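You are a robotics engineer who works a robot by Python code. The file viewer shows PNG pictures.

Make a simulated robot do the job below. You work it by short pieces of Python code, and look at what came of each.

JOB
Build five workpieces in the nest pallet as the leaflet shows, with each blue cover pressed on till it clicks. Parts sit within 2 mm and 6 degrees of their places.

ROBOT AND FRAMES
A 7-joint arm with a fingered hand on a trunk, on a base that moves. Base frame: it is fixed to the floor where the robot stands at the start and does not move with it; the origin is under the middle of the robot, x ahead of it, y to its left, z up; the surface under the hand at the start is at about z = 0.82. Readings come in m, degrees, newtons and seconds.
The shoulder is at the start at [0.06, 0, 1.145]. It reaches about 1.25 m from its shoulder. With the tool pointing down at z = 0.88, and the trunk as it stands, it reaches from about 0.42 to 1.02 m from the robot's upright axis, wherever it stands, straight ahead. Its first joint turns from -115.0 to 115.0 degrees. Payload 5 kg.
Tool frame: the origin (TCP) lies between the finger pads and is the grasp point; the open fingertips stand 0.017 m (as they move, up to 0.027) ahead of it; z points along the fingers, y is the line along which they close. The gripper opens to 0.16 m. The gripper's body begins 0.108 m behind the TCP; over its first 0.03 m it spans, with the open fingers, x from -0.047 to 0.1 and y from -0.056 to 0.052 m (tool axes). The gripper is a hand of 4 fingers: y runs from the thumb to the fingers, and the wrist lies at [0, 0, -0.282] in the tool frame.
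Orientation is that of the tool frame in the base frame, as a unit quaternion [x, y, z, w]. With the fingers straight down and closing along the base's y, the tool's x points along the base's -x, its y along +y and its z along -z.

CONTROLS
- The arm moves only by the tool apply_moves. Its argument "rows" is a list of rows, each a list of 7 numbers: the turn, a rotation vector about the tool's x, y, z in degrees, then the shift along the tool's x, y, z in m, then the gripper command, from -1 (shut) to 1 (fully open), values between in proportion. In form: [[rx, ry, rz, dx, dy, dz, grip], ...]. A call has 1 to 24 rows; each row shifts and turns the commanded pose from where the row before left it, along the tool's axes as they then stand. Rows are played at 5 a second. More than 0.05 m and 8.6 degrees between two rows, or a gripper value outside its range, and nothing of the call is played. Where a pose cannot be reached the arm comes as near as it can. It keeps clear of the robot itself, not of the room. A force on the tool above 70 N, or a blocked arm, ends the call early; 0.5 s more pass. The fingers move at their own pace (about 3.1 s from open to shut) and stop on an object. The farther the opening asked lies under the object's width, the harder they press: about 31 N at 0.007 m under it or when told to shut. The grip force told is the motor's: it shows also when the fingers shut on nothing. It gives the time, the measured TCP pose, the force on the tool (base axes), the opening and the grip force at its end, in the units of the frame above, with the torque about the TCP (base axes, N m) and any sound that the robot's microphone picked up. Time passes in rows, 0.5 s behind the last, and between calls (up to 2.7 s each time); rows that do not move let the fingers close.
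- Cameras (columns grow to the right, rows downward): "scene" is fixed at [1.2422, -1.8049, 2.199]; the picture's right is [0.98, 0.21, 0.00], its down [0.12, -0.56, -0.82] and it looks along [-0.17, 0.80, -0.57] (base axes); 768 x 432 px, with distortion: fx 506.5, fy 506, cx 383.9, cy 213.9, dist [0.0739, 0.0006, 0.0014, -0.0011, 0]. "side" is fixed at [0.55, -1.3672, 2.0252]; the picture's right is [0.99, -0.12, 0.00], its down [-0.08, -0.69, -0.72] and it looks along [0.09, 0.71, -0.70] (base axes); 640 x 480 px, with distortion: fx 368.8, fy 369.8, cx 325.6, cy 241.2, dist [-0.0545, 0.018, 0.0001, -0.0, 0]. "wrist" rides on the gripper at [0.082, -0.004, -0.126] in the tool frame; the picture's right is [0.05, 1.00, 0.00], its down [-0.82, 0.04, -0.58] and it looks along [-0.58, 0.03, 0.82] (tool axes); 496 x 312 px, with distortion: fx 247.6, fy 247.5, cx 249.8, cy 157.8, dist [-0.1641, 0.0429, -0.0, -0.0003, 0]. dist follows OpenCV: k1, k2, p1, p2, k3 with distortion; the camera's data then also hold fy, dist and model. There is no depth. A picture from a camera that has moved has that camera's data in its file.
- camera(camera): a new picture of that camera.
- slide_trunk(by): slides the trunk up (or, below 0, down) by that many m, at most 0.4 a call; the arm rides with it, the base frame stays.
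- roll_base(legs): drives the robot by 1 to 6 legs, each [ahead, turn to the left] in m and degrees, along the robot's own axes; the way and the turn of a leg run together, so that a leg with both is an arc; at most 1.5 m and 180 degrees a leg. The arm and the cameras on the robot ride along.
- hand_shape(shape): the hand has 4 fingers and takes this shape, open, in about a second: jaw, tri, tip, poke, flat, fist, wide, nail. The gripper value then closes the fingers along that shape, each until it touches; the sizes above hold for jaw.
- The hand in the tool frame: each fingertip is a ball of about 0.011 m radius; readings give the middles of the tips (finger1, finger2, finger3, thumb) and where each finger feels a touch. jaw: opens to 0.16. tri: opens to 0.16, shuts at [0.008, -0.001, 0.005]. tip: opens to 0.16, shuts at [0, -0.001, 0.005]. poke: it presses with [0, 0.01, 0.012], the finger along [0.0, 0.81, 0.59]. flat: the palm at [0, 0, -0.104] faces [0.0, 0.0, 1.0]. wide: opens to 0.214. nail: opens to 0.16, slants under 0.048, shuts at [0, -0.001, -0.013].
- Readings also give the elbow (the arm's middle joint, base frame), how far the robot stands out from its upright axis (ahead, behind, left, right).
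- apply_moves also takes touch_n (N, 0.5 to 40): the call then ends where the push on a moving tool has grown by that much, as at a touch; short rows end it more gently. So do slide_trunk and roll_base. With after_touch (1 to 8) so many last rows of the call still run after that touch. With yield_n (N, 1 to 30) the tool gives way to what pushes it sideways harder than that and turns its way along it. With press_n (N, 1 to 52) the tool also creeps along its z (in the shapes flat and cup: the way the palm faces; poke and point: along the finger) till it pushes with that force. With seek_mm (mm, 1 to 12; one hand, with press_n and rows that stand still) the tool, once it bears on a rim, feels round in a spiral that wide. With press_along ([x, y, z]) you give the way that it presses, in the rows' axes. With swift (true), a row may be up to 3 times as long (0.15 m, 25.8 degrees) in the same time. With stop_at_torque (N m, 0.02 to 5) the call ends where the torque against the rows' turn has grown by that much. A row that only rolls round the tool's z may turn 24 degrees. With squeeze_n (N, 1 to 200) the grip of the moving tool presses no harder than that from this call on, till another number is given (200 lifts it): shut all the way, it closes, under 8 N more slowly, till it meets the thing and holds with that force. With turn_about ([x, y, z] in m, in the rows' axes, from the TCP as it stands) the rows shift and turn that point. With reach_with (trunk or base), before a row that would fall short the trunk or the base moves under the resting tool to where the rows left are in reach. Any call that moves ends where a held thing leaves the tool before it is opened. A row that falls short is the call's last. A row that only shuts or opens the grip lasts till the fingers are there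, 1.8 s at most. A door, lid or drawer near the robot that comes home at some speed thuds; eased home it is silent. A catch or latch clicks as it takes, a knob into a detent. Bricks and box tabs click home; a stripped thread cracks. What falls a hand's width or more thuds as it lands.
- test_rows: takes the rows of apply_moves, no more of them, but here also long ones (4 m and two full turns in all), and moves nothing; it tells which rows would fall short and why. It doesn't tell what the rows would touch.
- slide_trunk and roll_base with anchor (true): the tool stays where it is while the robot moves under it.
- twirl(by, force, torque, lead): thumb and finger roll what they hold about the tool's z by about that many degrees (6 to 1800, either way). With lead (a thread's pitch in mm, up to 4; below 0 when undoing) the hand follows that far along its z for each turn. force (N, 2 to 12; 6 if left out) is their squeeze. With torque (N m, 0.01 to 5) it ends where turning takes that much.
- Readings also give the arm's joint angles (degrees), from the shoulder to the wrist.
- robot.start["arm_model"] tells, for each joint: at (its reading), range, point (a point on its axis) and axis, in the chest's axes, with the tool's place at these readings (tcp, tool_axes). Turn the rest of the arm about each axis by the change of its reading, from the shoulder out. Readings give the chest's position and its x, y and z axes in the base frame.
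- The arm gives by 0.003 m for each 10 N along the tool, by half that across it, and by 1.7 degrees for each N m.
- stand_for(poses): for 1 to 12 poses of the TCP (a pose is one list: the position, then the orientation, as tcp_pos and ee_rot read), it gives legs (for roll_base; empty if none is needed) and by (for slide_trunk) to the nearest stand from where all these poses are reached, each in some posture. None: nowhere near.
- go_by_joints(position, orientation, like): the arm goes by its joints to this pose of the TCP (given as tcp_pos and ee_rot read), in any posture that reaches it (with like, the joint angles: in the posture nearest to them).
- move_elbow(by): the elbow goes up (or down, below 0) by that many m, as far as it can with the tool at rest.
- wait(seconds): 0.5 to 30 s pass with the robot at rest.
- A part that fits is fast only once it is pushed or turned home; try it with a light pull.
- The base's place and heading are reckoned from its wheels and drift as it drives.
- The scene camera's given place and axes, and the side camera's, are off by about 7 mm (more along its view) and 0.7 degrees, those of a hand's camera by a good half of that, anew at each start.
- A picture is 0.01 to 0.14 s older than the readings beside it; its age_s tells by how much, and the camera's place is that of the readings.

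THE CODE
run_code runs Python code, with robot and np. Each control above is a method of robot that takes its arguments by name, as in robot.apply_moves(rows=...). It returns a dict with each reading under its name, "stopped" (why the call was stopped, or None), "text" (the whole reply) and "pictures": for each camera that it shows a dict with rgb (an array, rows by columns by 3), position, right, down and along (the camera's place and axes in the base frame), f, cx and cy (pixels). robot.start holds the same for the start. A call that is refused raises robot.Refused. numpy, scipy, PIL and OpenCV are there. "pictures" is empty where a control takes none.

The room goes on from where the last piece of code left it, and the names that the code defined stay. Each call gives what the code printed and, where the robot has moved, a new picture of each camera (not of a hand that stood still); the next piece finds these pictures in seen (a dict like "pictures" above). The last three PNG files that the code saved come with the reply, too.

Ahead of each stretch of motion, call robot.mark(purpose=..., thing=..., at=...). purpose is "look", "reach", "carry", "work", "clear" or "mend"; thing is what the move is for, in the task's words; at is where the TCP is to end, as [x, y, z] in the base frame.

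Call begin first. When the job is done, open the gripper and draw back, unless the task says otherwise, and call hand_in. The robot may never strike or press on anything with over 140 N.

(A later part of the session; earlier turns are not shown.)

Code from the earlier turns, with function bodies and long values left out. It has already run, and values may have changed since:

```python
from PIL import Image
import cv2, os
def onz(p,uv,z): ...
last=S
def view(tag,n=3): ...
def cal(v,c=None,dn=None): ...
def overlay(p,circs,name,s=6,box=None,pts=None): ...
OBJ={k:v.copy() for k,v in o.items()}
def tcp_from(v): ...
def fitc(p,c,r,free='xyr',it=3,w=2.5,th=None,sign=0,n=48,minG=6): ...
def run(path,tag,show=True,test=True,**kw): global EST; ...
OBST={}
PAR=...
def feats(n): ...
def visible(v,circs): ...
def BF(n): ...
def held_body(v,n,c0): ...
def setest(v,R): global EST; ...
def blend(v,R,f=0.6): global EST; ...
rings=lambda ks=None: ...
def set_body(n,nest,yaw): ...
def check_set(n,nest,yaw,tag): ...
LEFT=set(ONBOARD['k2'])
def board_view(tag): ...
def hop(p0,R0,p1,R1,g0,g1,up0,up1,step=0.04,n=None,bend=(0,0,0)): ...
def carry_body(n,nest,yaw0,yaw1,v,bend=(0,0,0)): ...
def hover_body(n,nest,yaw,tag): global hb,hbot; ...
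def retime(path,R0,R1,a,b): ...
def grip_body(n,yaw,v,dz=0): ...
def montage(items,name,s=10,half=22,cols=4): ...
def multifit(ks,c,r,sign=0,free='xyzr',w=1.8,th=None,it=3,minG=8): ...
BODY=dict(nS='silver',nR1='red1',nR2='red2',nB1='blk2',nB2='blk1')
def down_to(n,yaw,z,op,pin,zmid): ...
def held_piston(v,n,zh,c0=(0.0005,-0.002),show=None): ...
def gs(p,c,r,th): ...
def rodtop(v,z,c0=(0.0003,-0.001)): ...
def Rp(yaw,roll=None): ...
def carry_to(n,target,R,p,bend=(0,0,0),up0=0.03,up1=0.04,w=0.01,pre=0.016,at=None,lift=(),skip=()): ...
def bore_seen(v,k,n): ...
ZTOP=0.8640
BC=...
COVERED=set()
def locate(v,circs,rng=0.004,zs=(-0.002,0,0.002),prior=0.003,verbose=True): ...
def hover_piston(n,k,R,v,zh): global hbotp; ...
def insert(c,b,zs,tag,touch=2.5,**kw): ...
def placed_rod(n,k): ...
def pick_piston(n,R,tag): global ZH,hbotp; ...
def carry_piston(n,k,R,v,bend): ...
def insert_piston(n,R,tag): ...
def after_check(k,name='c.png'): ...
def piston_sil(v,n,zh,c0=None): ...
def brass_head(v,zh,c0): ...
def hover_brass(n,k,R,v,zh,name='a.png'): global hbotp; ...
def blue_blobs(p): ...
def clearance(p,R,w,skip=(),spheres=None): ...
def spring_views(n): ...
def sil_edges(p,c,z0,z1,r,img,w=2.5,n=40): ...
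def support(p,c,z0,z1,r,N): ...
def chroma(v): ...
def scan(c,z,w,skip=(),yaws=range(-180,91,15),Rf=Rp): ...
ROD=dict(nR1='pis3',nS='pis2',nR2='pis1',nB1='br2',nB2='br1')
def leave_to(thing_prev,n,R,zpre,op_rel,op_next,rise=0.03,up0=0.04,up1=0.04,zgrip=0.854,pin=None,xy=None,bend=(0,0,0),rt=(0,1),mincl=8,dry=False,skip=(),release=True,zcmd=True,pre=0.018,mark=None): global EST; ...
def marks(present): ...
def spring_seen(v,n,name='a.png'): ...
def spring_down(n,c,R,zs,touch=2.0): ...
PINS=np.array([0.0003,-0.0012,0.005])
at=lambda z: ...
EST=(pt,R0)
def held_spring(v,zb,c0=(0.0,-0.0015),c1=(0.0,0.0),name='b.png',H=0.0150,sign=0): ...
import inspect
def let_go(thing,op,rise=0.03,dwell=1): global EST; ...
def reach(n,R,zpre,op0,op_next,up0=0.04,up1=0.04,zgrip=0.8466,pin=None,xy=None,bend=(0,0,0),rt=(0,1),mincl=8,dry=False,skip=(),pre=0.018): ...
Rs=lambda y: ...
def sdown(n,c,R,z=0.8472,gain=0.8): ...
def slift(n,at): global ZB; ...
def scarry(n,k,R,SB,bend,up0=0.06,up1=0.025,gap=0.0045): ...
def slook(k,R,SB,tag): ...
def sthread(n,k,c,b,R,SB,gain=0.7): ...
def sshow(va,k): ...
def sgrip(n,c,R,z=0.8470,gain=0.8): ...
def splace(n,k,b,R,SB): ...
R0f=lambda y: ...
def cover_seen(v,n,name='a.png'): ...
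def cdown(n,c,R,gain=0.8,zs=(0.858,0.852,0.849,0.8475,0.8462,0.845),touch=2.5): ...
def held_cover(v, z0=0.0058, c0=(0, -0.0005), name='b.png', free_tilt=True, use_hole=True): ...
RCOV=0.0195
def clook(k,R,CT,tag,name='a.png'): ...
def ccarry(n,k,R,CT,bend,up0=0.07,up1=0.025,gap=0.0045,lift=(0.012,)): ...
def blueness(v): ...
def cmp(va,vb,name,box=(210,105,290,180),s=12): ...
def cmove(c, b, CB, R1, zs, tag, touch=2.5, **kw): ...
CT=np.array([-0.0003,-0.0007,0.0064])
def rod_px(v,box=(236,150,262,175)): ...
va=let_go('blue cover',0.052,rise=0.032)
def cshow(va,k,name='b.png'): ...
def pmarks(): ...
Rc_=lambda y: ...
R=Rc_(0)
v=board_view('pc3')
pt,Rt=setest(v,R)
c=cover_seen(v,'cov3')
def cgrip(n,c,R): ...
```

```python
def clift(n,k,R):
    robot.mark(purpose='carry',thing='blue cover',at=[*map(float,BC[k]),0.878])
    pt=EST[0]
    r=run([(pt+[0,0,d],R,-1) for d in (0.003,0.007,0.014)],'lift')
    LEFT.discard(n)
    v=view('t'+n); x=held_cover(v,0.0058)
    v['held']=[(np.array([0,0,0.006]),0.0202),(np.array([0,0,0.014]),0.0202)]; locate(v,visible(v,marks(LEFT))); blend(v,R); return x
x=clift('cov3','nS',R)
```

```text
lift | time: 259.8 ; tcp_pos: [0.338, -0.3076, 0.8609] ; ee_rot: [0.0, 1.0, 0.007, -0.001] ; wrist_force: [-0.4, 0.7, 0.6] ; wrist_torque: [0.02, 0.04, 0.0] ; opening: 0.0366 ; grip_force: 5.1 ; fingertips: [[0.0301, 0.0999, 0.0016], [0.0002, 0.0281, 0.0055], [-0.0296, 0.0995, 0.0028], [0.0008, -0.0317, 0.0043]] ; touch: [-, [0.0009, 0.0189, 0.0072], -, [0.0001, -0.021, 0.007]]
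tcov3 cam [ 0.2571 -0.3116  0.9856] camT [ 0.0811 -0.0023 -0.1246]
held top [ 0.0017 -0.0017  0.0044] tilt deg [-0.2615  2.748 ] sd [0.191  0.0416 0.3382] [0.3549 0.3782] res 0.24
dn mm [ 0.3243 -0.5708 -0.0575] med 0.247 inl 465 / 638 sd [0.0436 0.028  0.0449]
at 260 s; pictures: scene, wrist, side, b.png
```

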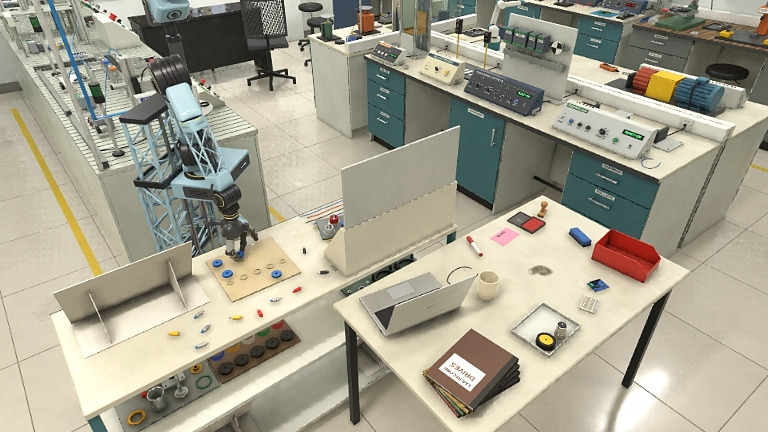

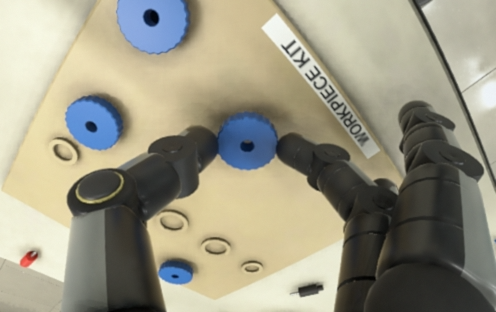

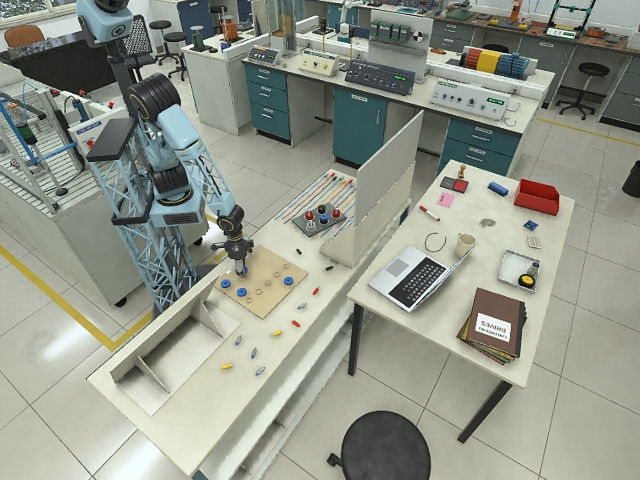

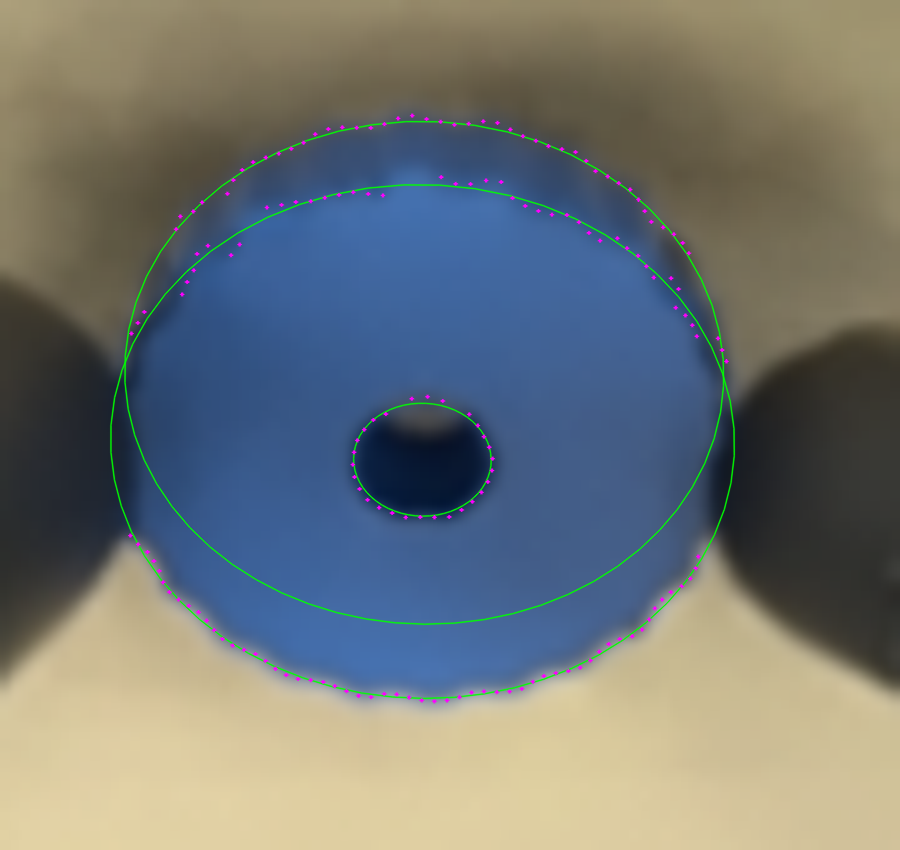

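```python
CT=np.array([0.0005,-0.0018,0.0067]); R=Rp(0,-0.9)
v,b=ccarry('cov3','nS',R,CT,bend=(-0.01,0.02,0))
x=held_cover(v,0.0058)
```

```text
place clearance (np.float64(0.004491869495523635), 'red2')
14 ['0.871', '0.902', '0.918', '0.927', '0.933', '0.936', '0.939', '0.940', '0.940', '0.939', '0.935', '0.922', '0.912', '0.908'] ['48', '77', '98', '102', '106', '106', '103', '91', '72', '47', '33', '30', '23', '20']
carry cov3 | time: 262.9 ; tcp_pos: [0.6552, -0.0708, 0.9076] ; ee_rot: [0.003, 1.0, -0.009, -0.001] ; wrist_force: [1.2, 0.5, -1.1] ; wrist_torque: [-0.04, 0.02, 0.02] ; opening: 0.0365 ; grip_force: 5.0 ; fingertips: [[0.0301, 0.0999, 0.0016], [0.0002, 0.0281, 0.0055], [-0.0296, 0.0995, 0.0028], [0.0008, -0.0317, 0.0043]] ; touch: [-, [0.0011, 0.0188, 0.0068], -, [-0.0004, -0.0215, 0.0069]]
hcov3 cam [ 0.5736 -0.0725  1.0343] camT [ 0.0818 -0.0045 -0.1265]
dn mm [ 0.6526  0.541  -0.6064] med 0.176 inl 199 / 244 sd [0.048  0.0356 0.0822]
tcp [ 0.6562 -0.0702  0.9076] miss mm [ 2.5103 -1.0849 -0.4557] rot err [-0.0018  0.0217 -0.1658]
cover bottom world [ 0.6557 -0.0721  0.8885] off mm [ 2.4975 -1.084 ] top z 0.9009445165777277
held top [ 0.0024 -0.0018  0.0029] tilt deg [2.3859 2.378 ] sd [0.2103 0.0424 0.3704] [0.4379 0.4071] res 0.26
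at 263 s; pictures: scene, wrist, side, a.png, b.png
```

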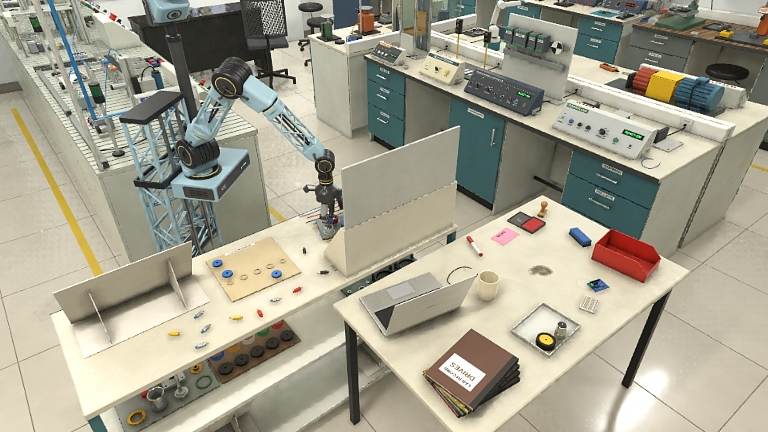

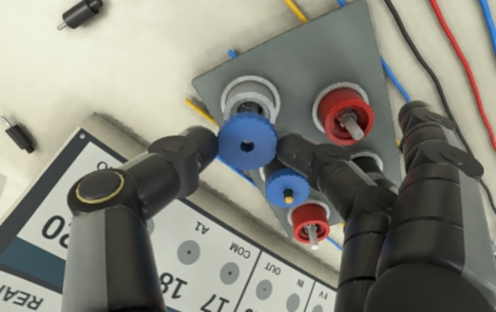

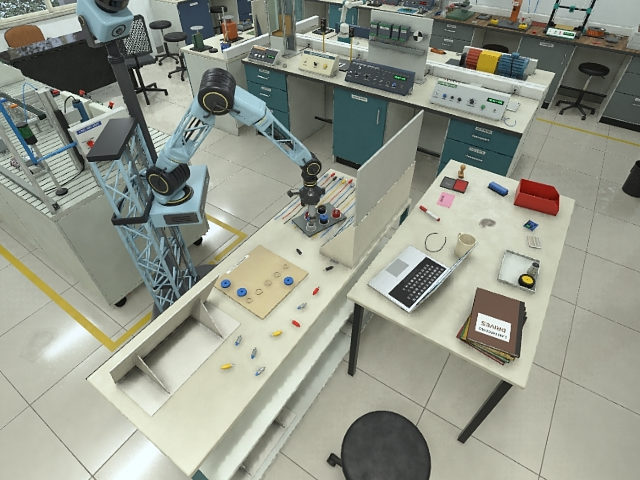

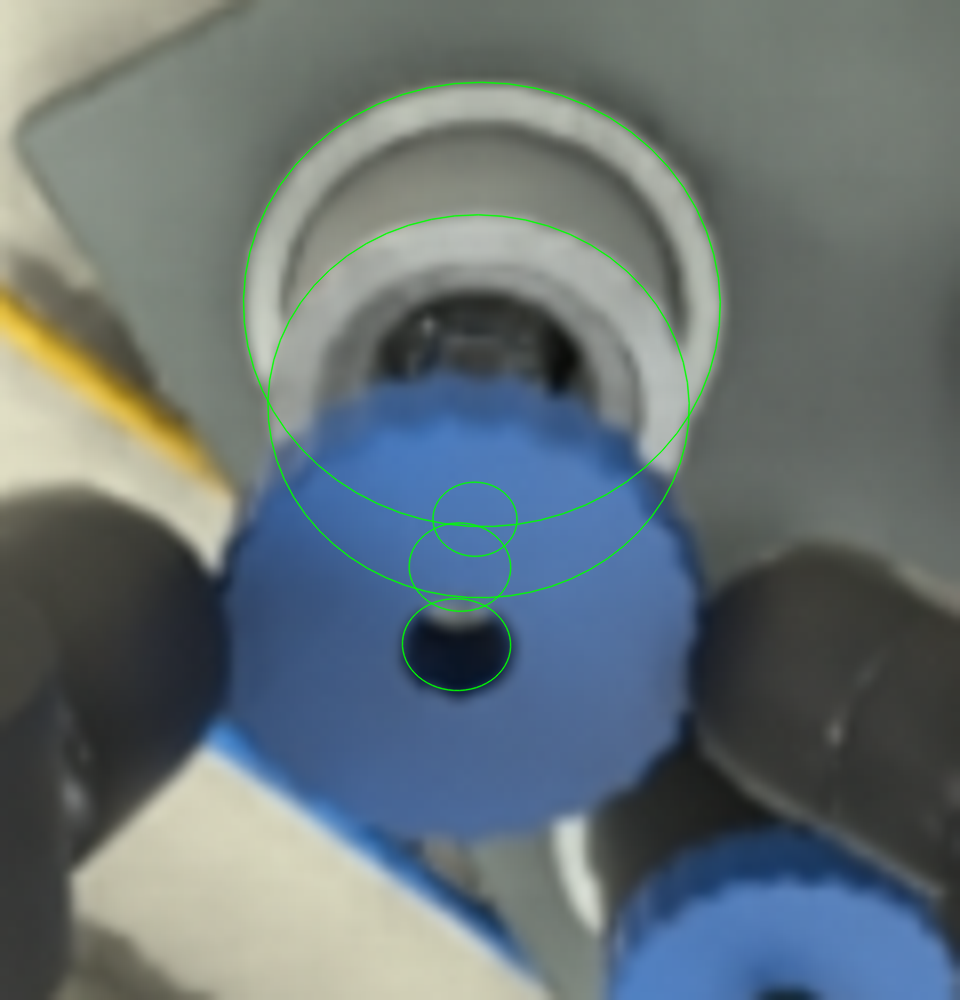

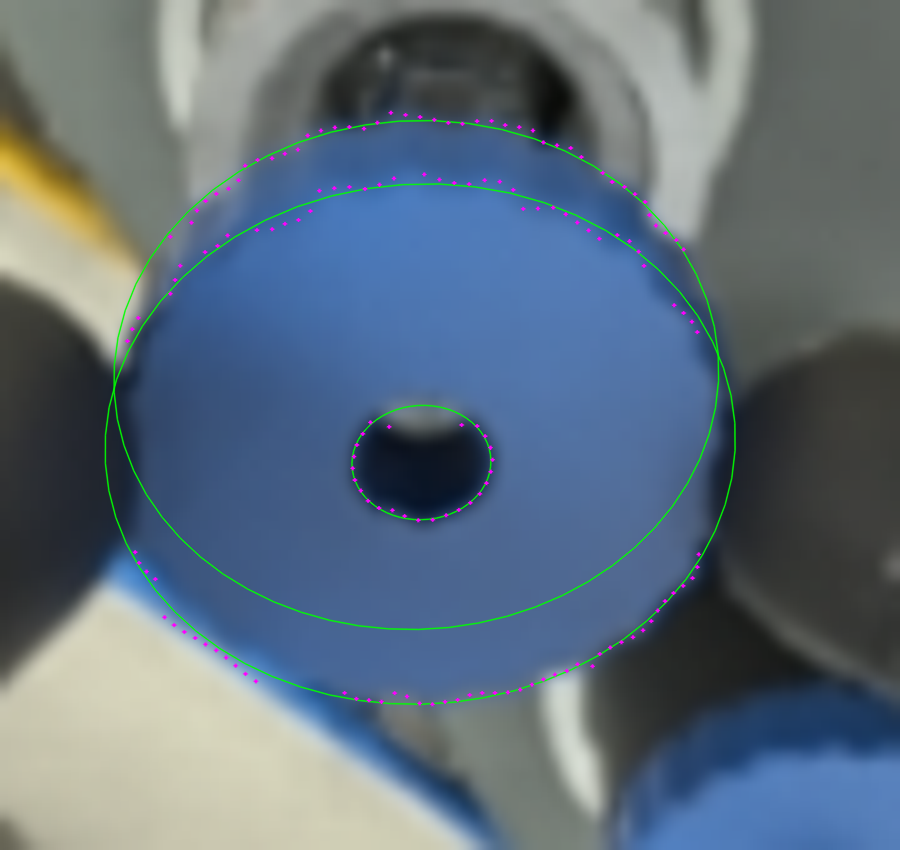

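```python
def cthread(n,k,R1,CT,v,tol=0.0011):
    global R
    CB=CT+R1.inv().apply([0,0,-0.0124]); pt,Rt=tcp_from(v); b=pt+Rt.apply(CB); c=BC[k]+R1.apply([0.0001,0.0003,0])[:2]
    if np.linalg.norm(c-b[:2])>tol or b[2]>0.8905:
        cmove(b[:2]+0.7*(c-b[:2]),b,CB,R1,[z for z in (0.8877,0.8863) if z<b[2]-0.0004] or [b[2]],'align',touch=2.0); R=R1
        v,b=clook(k,R,CT,'al'+n)
        if np.linalg.norm(c-b[:2])>tol or last['stopped']: print('not aligned'); return v,b,False
    cmove(b[:2]+0.5*(c-b[:2]),b,CB,R1,[z for z in (0.887,0.885,0.883,0.881,0.878,0.874,0.870,0.867) if z<b[2]-0.0004],'thread',touch=2.5); R=R1
    ok=not last['stopped']
    v,b=clook(k,R,CT,'i'+n); return v,b,ok
v,b,ok=cthread('cov3','nS',Rp(0,0.0),CT,v); print(ok)
```

```text
align | time: 263.7 ; tcp_pos: [0.6524, -0.0697, 0.9064] ; ee_rot: [0.002, 1.0, 0.0, -0.001] ; wrist_force: [0.6, 0.9, -0.7] ; wrist_torque: [0.01, 0.01, 0.0] ; opening: 0.0365 ; grip_force: 5.2 ; fingertips: [[0.0301, 0.0999, 0.0016], [0.0002, 0.0281, 0.0055], [-0.0296, 0.0995, 0.0028], [0.0008, -0.0317, 0.0043]] ; touch: [-, [0.0009, 0.0193, 0.0072], -, [-0.0008, -0.0201, 0.0075]]
alcov3 cam [ 0.5727 -0.072   1.034 ] camT [ 0.0799 -0.0026 -0.1274]
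dn mm [ 0.1969 -0.6362 -0.9174] med 0.166 inl 194 / 235 sd [0.0486 0.0332 0.0841]
tcp [ 0.6544 -0.0688  0.9068] miss mm [0.0507 0.5434 1.3827] rot err [-0.0068  0.21   -0.126 ]
cover bottom world [ 0.6539 -0.0706  0.8877] off mm [0.6691 0.3678] top z 0.9000846088240434
thread | time: 265.9 ; tcp_pos: [0.6529, -0.0707, 0.8859] ; ee_rot: [0.002, 1.0, 0.0, -0.001] ; wrist_force: [0.2, 0.7, -0.2] ; wrist_torque: [-0.03, -0.03, 0.01] ; opening: 0.0365 ; grip_force: 5.3 ; fingertips: [[0.0301, 0.0999, 0.0016], [0.0002, 0.0281, 0.0055], [-0.0296, 0.0995, 0.0028], [0.0008, -0.0317, 0.0043]] ; touch: [-, [0.0014, 0.0189, 0.0076], -, [-0.0014, -0.0211, 0.0074]]
icov3 cam [ 0.5717 -0.0732  1.0119] camT [ 0.0814 -0.0028 -0.1258]
dn mm [-0.5468 -0.4212 -0.5025] med 0.24 inl 154 / 215 sd [0.0604 0.0431 0.0983]
tcp [ 0.653  -0.0699  0.8853] miss mm [-1.0723 -1.033  -0.8173] rot err [ 0.022   0.0828 -0.2275]
cover bottom world [ 0.6525 -0.0717  0.8662] off mm [-0.7485 -0.6887] top z 0.8785806153040429
True
at 266 s; pictures: scene, wrist, side, a.png
```

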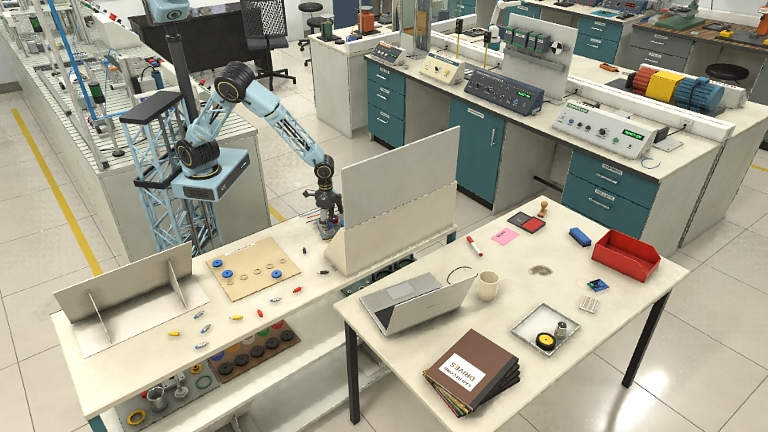

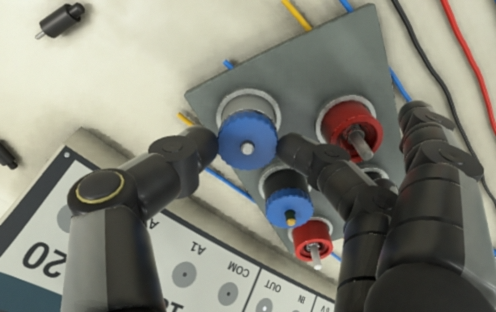

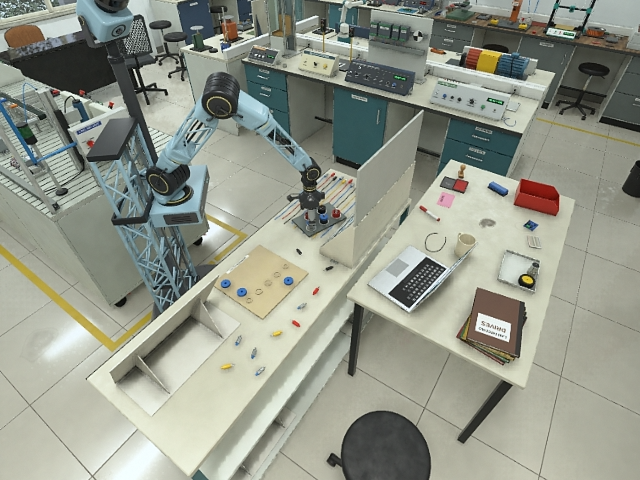

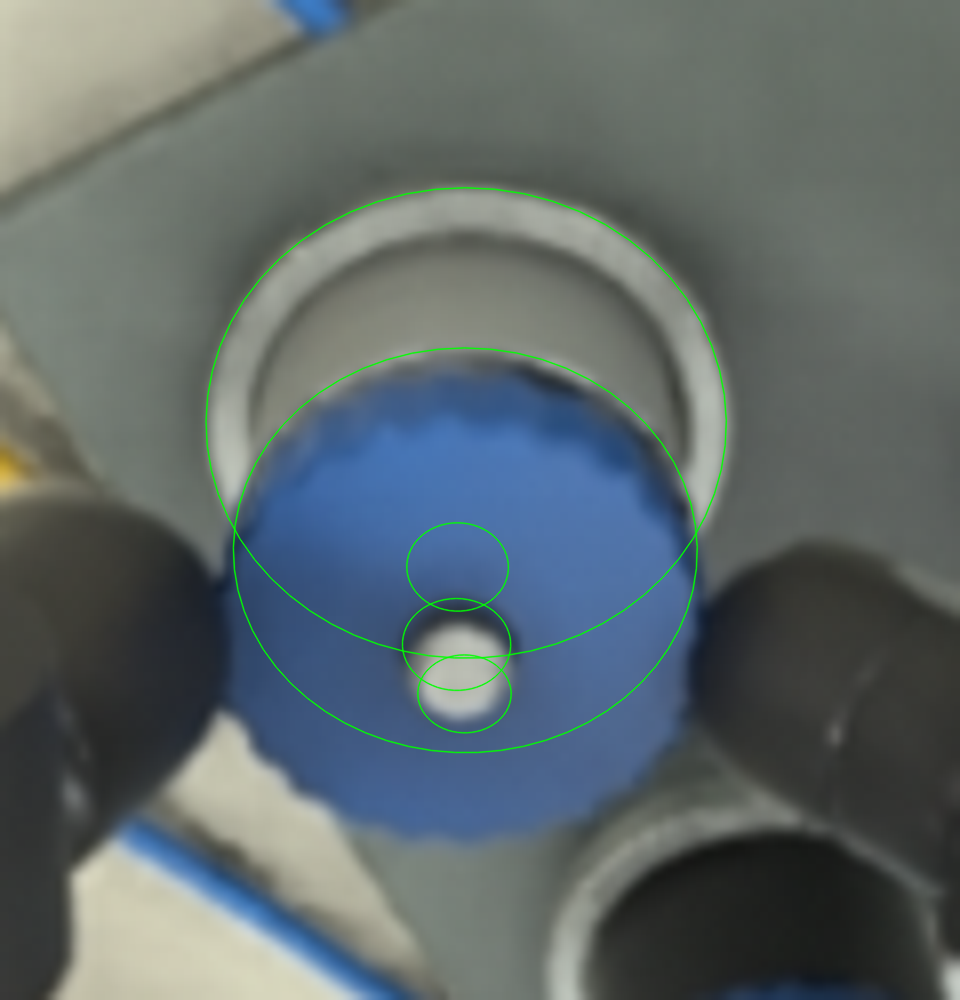

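```python
def cset(n,k,R,CT,b,touch=4.0):
    CB=CT+R.inv().apply([0,0,-0.0124]); c=BC[k]
    robot.mark(purpose='work',thing='blue cover',at=[*map(float,(np.r_[c,0.8598]-R.apply(CB)))])
    cmove(b[:2]+0.6*(c-b[:2]),b,CB,R,[z for z in (0.8655,0.864,0.8625,0.861,0.8595,0.858,0.8568) if z<b[2]-0.0004],'press on',touch=touch)
    snapd='snap' in last['text']
    v,b=clook(k,R,CT,'s'+n); return v,b,snapd
v,b,sn=cset('cov3','nS',R,CT,b); print(sn)
```

```text
press on | time: 268.1 ; tcp_pos: [0.6518, -0.0694, 0.8786] ; ee_rot: [0.002, 1.0, 0.0, -0.001] ; wrist_force: [0.6, -0.1, 2.5] ; wrist_torque: [-0.03, 0.01, 0.01] ; opening: 0.0368 ; grip_force: 4.9 ; fingertips: [[0.0301, 0.0999, 0.0016], [0.0001, 0.0273, 0.0062], [-0.0296, 0.0995, 0.0028], [0.0008, -0.0317, 0.0043]] ; touch: [-, [0.0012, 0.0192, 0.0072], -, [-0.0007, -0.0204, 0.0068]] ; heard: snap ; stopped in row 7: the force on the tool changed by as much as was asked; the commanded pose now lies on the row's line, as far along as the tool got
scov3 cam [ 0.5717 -0.0737  1.0048] camT [ 0.0803 -0.0046 -0.126 ]
dn mm [ 0.6962  1.0191 -0.007 ] med 0.237 inl 146 / 201 sd [0.062  0.0378 0.1024]
tcp [ 0.6539 -0.0689  0.8784] miss mm None rot err [-0.017   0.2408 -0.111 ]
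cover bottom world [ 0.6533 -0.0707  0.8594] off mm [0.0897 0.3187] top z 0.87175104402006
True
at 268 s; pictures: scene, wrist, side, a.png
```

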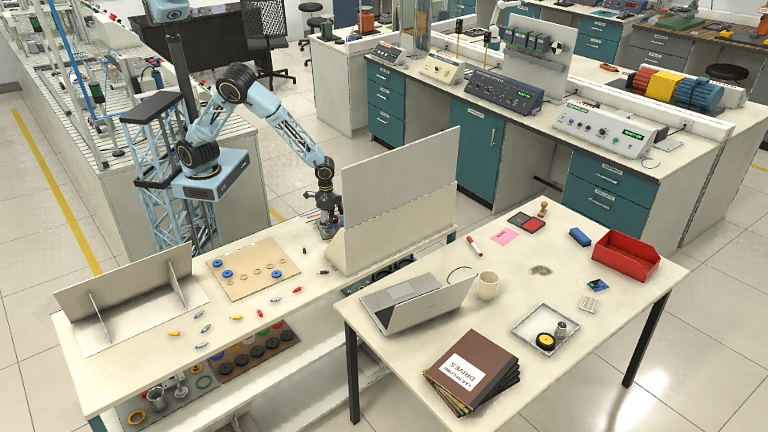

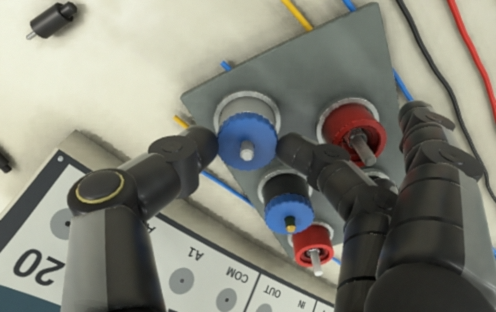

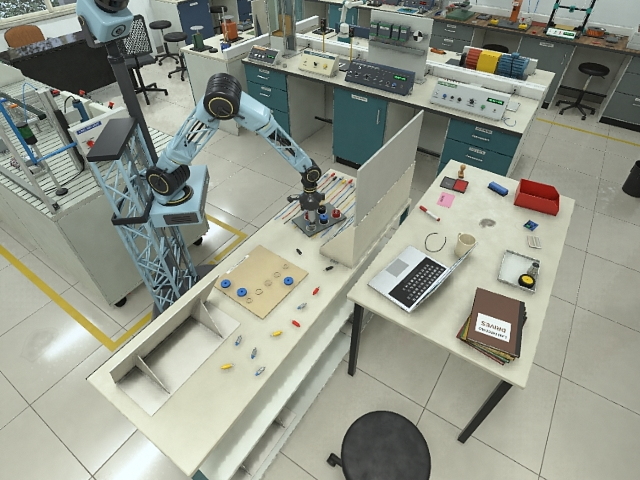

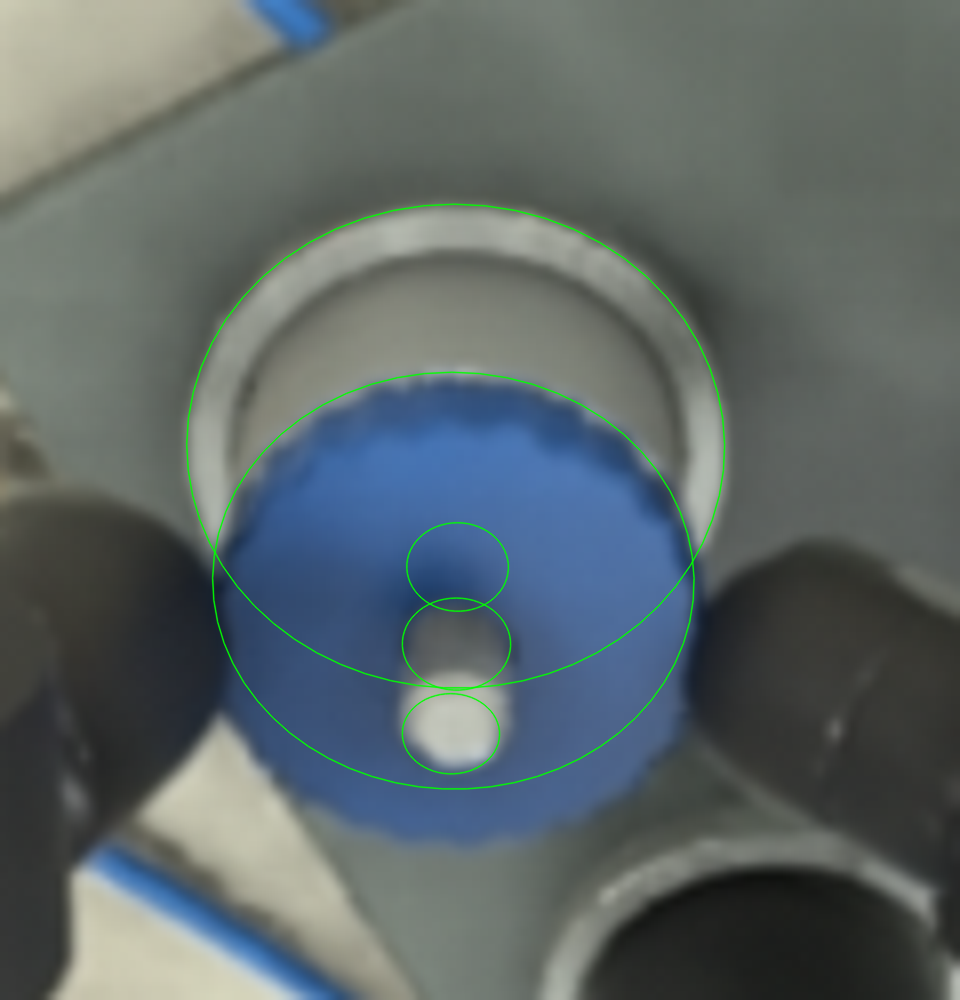

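```python
def shift(va,vb,box):
    g=lambda v:cv2.resize(v['rgbf'].mean(-1)[box[1]-3:box[3]+3,box[0]-3:box[2]+3].astype(np.float32),None,fx=10,fy=10,interpolation=cv2.INTER_CUBIC)
    A=g(va)[30:-30,30:-30]; m=cv2.matchTemplate(g(vb),A,cv2.TM_CCOEFF_NORMED); _,q,_,l=cv2.minMaxLoc(m); return (np.array(l)-30)/10,round(q,3)
def cpull(n,k,R,CT,v0,d=None):
    pt=EST[0].copy(); f=max(0,last['wrist_force'][2]); d=d or 0.0010+0.00028*min(f,4)
    run([(pt+[0,0,d],R,-1)]*2,'light pull',touch_n=8)
    v,b=clook(k,R,CT,'pull'+n)
    print('lift mm',(EST[0][2]-pt[2])*1e3,'rod',shift(v0,v,(239,149,256,164)),'cover far rim',shift(v0,v,(236,164,260,174)),'cover near rim',shift(v0,v,(234,109,262,121)),'ring',shift(v0,v,(234,87,262,99)))
    Image.fromarray(np.hstack([np.array(Image.fromarray(q['rgb']).crop((210,85,290,180)).resize((480,570),Image.BICUBIC)) for q in (v0,v)])).save('b.png')
    return v
v=cpull('cov3','nS',R,CT,v)
```

```text
light pull | time: 268.7 ; tcp_pos: [0.6525, -0.0687, 0.8783] ; ee_rot: [0.002, 1.0, 0.0, -0.001] ; wrist_force: [0.1, 0.0, -1.7] ; wrist_torque: [0.0, 0.0, 0.0] ; opening: 0.0364 ; grip_force: 5.4 ; fingertips: [[0.0301, 0.0999, 0.0016], [0.0005, 0.0279, 0.0064], [-0.0296, 0.0995, 0.0028], [0.0008, -0.0317, 0.0043]] ; touch: [-, [0.0009, 0.0194, 0.0082], -, [-0.0005, -0.0218, 0.0086]]
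pullcov3 cam [ 0.5722 -0.0727  1.0059] camT [ 0.0805 -0.0043 -0.1274]
dn mm [ 0.0072  0.4644 -0.7603] med 0.259 inl 147 / 209 sd [0.0602 0.0438 0.0884]
tcp [ 0.6539 -0.0686  0.8789] miss mm [ 0.0384  0.2404 -1.2124] rot err [-0.0368  0.141  -0.2238]
cover bottom world [ 0.6534 -0.0704  0.8598] off mm [0.1578 0.5536] top z 0.8722383215913925
lift mm 0.4876348093795224 rod (array([ 0.6, -0.9]), 0.973) cover far rim (array([-0.7, -0.9]), 0.954) cover near rim (array([ 0.2, -0.3]), 0.953) ring (array([-0.2, -0.5]), 0.987)
at 269 s; pictures: scene, wrist, side, a.png, b.png
```

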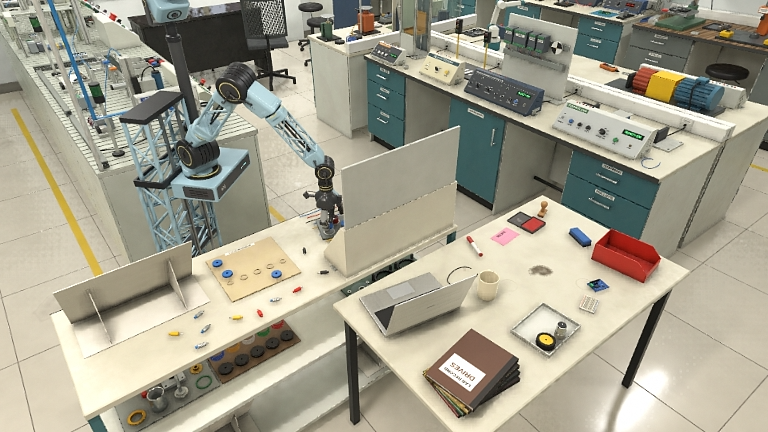

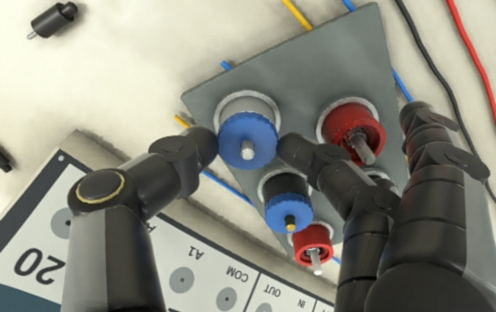

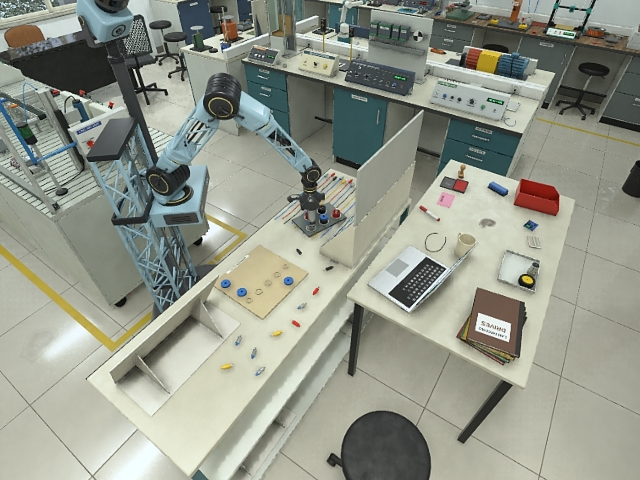

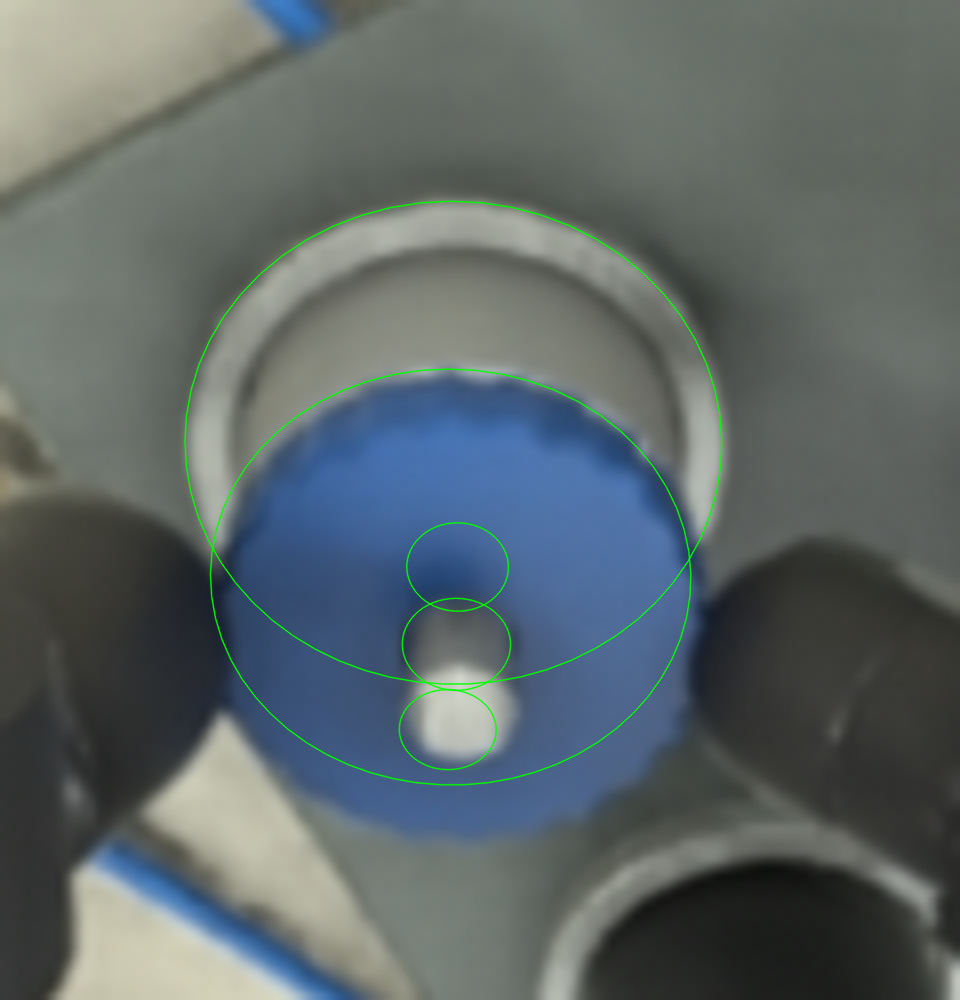

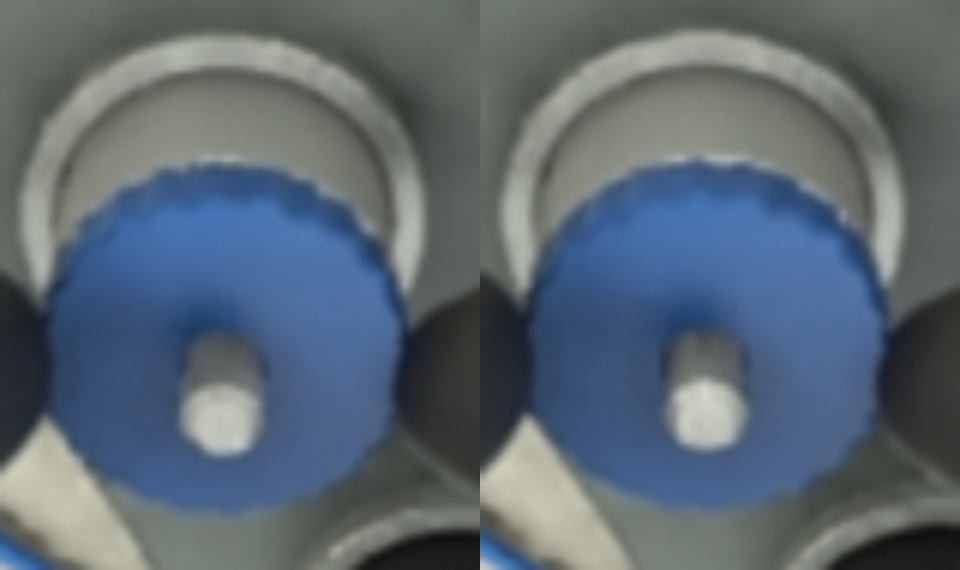

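```python
def cdone(n,k):
    COVERED.add(k)
    va=let_go('blue cover',0.052,rise=0.032)
    OBST.pop(n); OBST[BODY[k]]=[(BC[k],0.02,0.8725)]; cshow(va,k); return va
va=cdone('cov3','nS')
for n in ['cov5','cov2','cov1']: print(n,scan(OBJ[n],0.8462,0.052,(n,),yaws=range(-60,51,10),Rf=R0f))
for k in ['nR1','nB2','nR2']: print(k,scan(BC[k],0.878,0.052,(ROD[k],BODY[k]),yaws=range(-60,51,10),Rf=R0f))
```

```text
release | time: 270.9 ; tcp_pos: [0.6529, -0.0681, 0.9116] ; ee_rot: [0.002, 1.0, 0.0, -0.001] ; wrist_force: [-0.6, 0.1, -0.2] ; wrist_torque: [-0.01, 0.02, 0.03] ; opening: 0.0511 ; grip_force: 0.1 ; fingertips: [[0.0301, 0.1247, -0.0145], [0.0005, 0.0364, 0.0058], [-0.0295, 0.1255, -0.0154], [0.0004, -0.0379, 0.004]]
after122 cam [ 0.5721 -0.0714  1.0381] camT [ 0.081  -0.0036 -0.1263]
dn mm [-0.0882 -0.3914  0.22  ] med 0.213 inl 226 / 325 sd [0.0513 0.0312 0.0876]
cover top (array([ 0.6535, -0.0709,  0.8718]), 0.0195, 0.26196224965429804, 84) off mm [0.2791 0.1109]
cover top (z fixed) (array([ 0.6532, -0.0709,  0.8722]), 0.0195, 0.2721857074041979, 84) off mm [0.0379 0.092 ]
rod (array([ 0.6526, -0.0706,  0.884 ]), 0.0036, 0.7121152073549322, 24)
cov5 -60:29 -50:36 -40:22 -30:8 -20:-2collarbr2 -10:-2collarbr2 0:2collarbr2 10:3collarbr2 20:-2collarbr2 30:-2collarbr2 40:7 50:6
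cov2 -60:2collarpis2 -50:-2collarpis2 -40:2collarpis2 -30:16 -20:19 -10:12 0:6collarbr1 10:0collarbr1 20:-5cov1 30:-11cov1 40:-11stand 50:-11stand
cov1 -60:31 -50:22 -40:15 -30:12 -20:13 -10:18 0:27 10:29 20:22 30:16 40:12 50:10
nR1 -60:1blk2 -50:2blk2 -40:6 -30:12 -20:19 -10:24 0:24 10:20 20:9 30:-0blk1 40:-4br1 50:-1blk1
nB2 -60:4red2 -50:5red2 -40:9 -30:14 -20:8 -10:4blk2 0:3blk2 10:4blk2 20:7 30:13 40:10 50:7
nR2 -60:6blk1 -50:-1blk1 -40:-2br1 -30:1blk1 -20:8 -10:4silver 0:2silver 10:4silver 20:7 30:12 40:7 50:3blk2
at 271 s; pictures: scene, wrist, side, b.png
```

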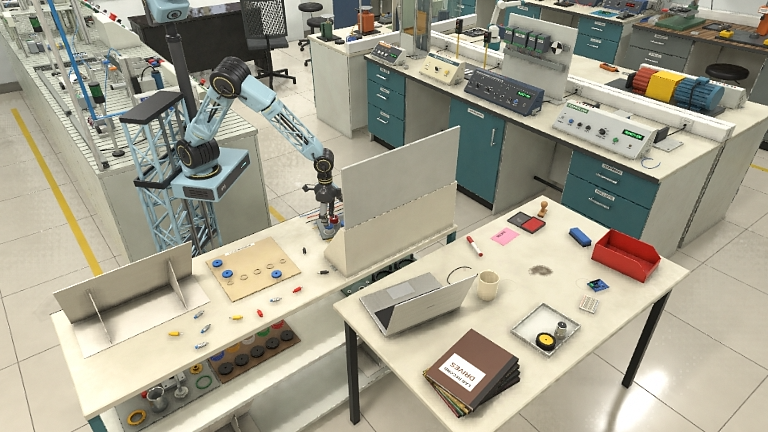

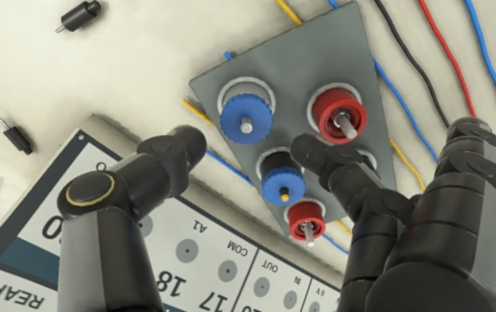

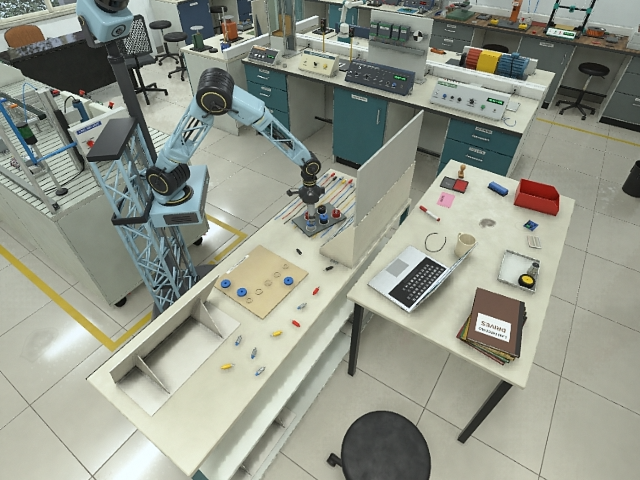

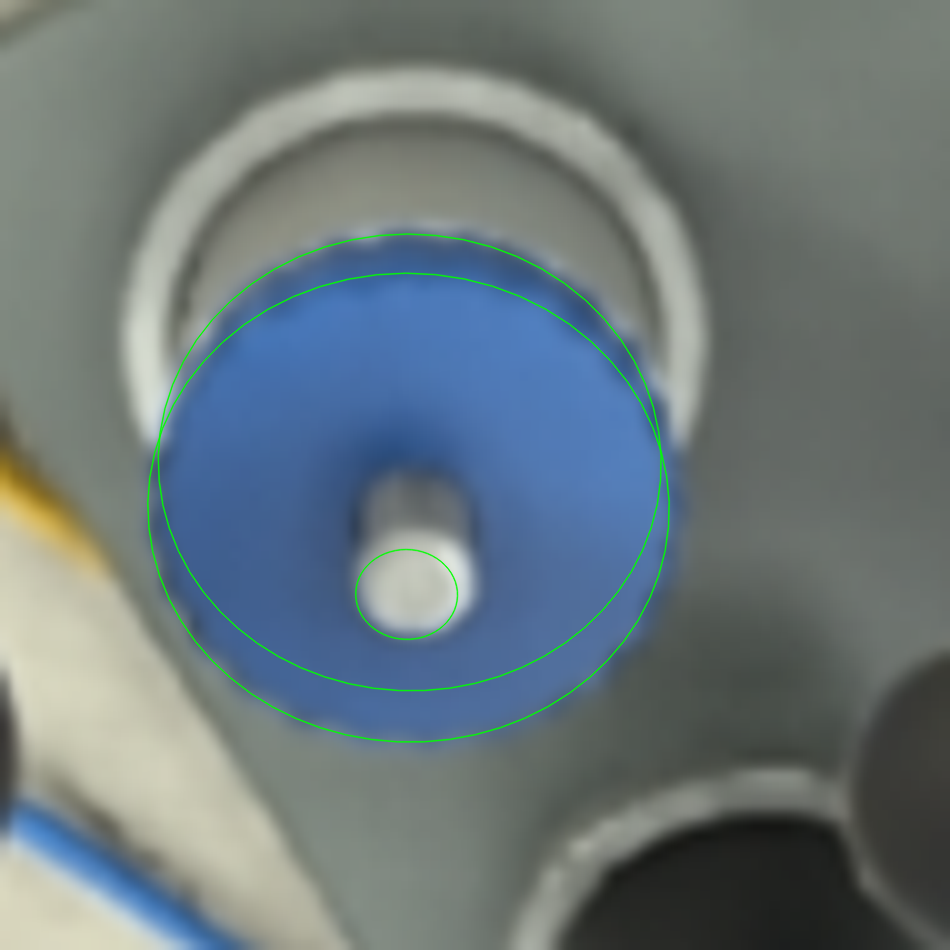

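```python
Rc_=lambda y:Rp(y,-0.3)
blend(va,R); R=Rc_(-20); allo=tuple(OBST)
pp=reach('cov2',R,0.862,0.052,0.052,up0=0.03,up1=0.05,bend=(0,0,0),zgrip=0.846,dry=True)
cs=[clearance(q,Q,0.052,allo) for q,Q,g in pp]; print([(round(a*1e3),b) for a,b in cs],clearance(np.r_[OBJ['cov2'],0.846],R,0.052,allo))
if min(a for a,b in cs)>0.02:
    r=reach('cov2',R,0.862,0.052,0.052,up0=0.03,up1=0.05,bend=(0,0,0),zgrip=0.846)
    v=board_view('pc2'); pt,Rt=setest(v,R); c=cover_seen(v,'cov2'); print('in tool',Rt.inv().apply(np.r_[c,0.8406]-pt))
```

```text
15 ['24', '38', '40', '55', '76', '81', '80', '78', '74', '72', '66', '58', '42', '33', '30']
[(104, 'panel'), (108, 'panel'), (112, 'panel'), (114, 'panel'), (116, 'panel'), (142, 'panel'), (152, 'panel'), (152, 'panel'), (150, 'panel'), (132, 'stand'), (96, 'stand'), (63, 'stand'), (42, 'stand'), (45, 'stand'), (45, 'stand')] (np.float64(0.04345659326413373), 'stand')
15 ['24', '38', '40', '55', '76', '81', '80', '78', '74', '72', '66', '58', '42', '33', '30']
above cov2 | time: 274.3 ; tcp_pos: [0.3356, -0.4169, 0.8665] ; ee_rot: [0.173, 0.985, 0.0, 0.0] ; wrist_force: [-0.1, 0.2, 1.2] ; wrist_torque: [-0.01, 0.0, 0.02] ; opening: 0.0512 ; grip_force: 0.0 ; fingertips: [[0.0301, 0.1247, -0.0145], [0.0005, 0.0364, 0.0058], [-0.0293, 0.1237, -0.0143], [-0.0009, -0.0391, 0.004]]
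pc2 cam [ 0.2559 -0.3926  0.9928] camT [ 0.0832 -0.0043 -0.1263]
dn mm [ 1.9519 -0.0037  0.3325] med 0.306 inl 307 / 455 sd [0.041  0.023  0.0651]
tcp [ 0.3362 -0.4167  0.867 ] miss mm [ 0.2003 -1.0528  0.0421] rot err [ 0.2707 -0.028   0.123 ]
cover [ 0.335  -0.4165  0.8406] map [ 0.3353 -0.4167] res 0.33 92
in tool [ 0.0012 -0.0001  0.0264]
at 274 s; pictures: scene, wrist, side, a.png
```

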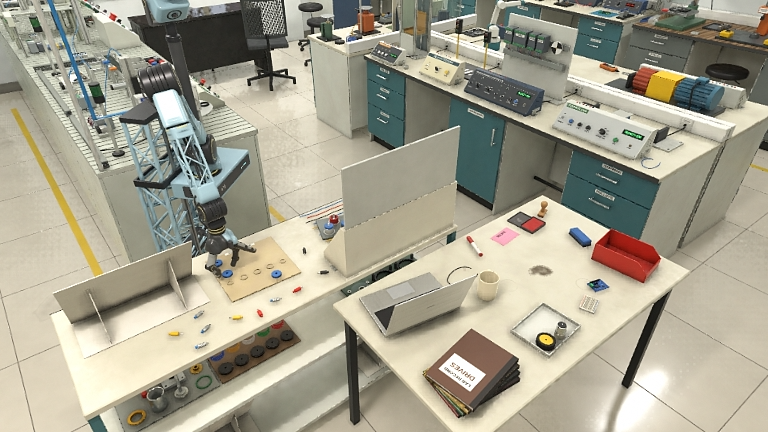

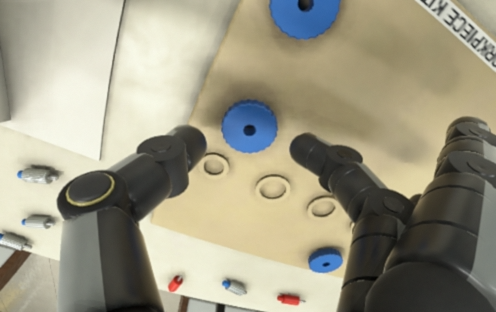

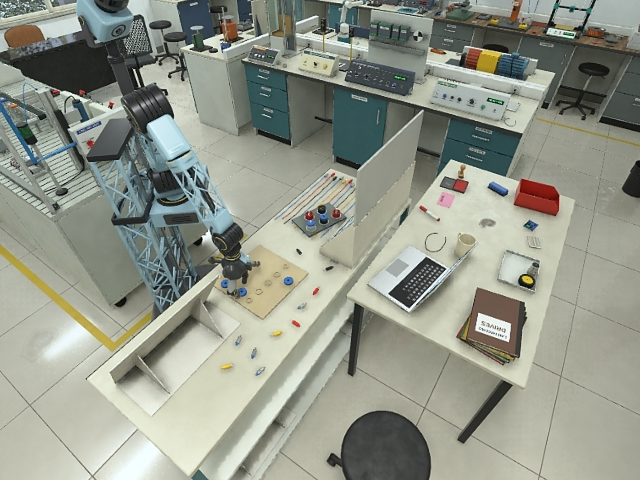

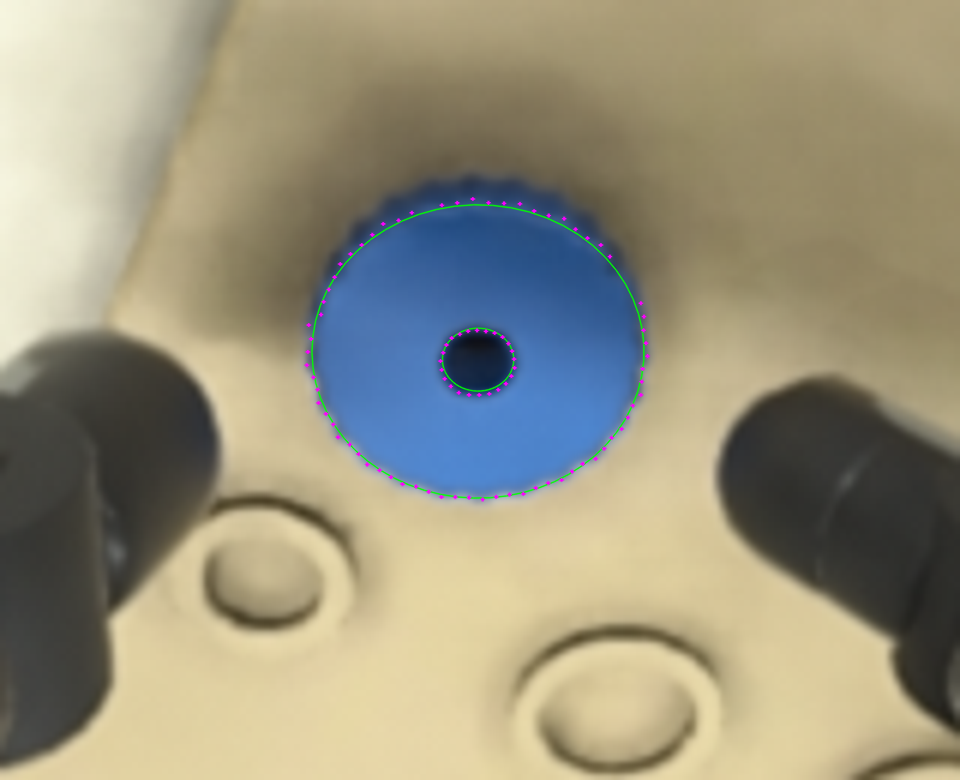

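```python
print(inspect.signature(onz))
p_=cal(v)
E=[onz(p_,np.array(u),0.8281) for u in [(170+232/6,70+10/6),(170+170/6,70+160/6),(170+110/6,70+310/6),(150,221)]]
pg=np.r_[c,0.8412]-R.apply(PINS)
print([np.round(R.inv().apply(np.ravel(e)-pg),4) for e in E])
```

```text
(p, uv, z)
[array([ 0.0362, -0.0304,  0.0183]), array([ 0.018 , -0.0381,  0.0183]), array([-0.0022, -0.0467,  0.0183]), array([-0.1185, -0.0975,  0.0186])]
at 274 s; pictures: none, as the robot has not moved
```

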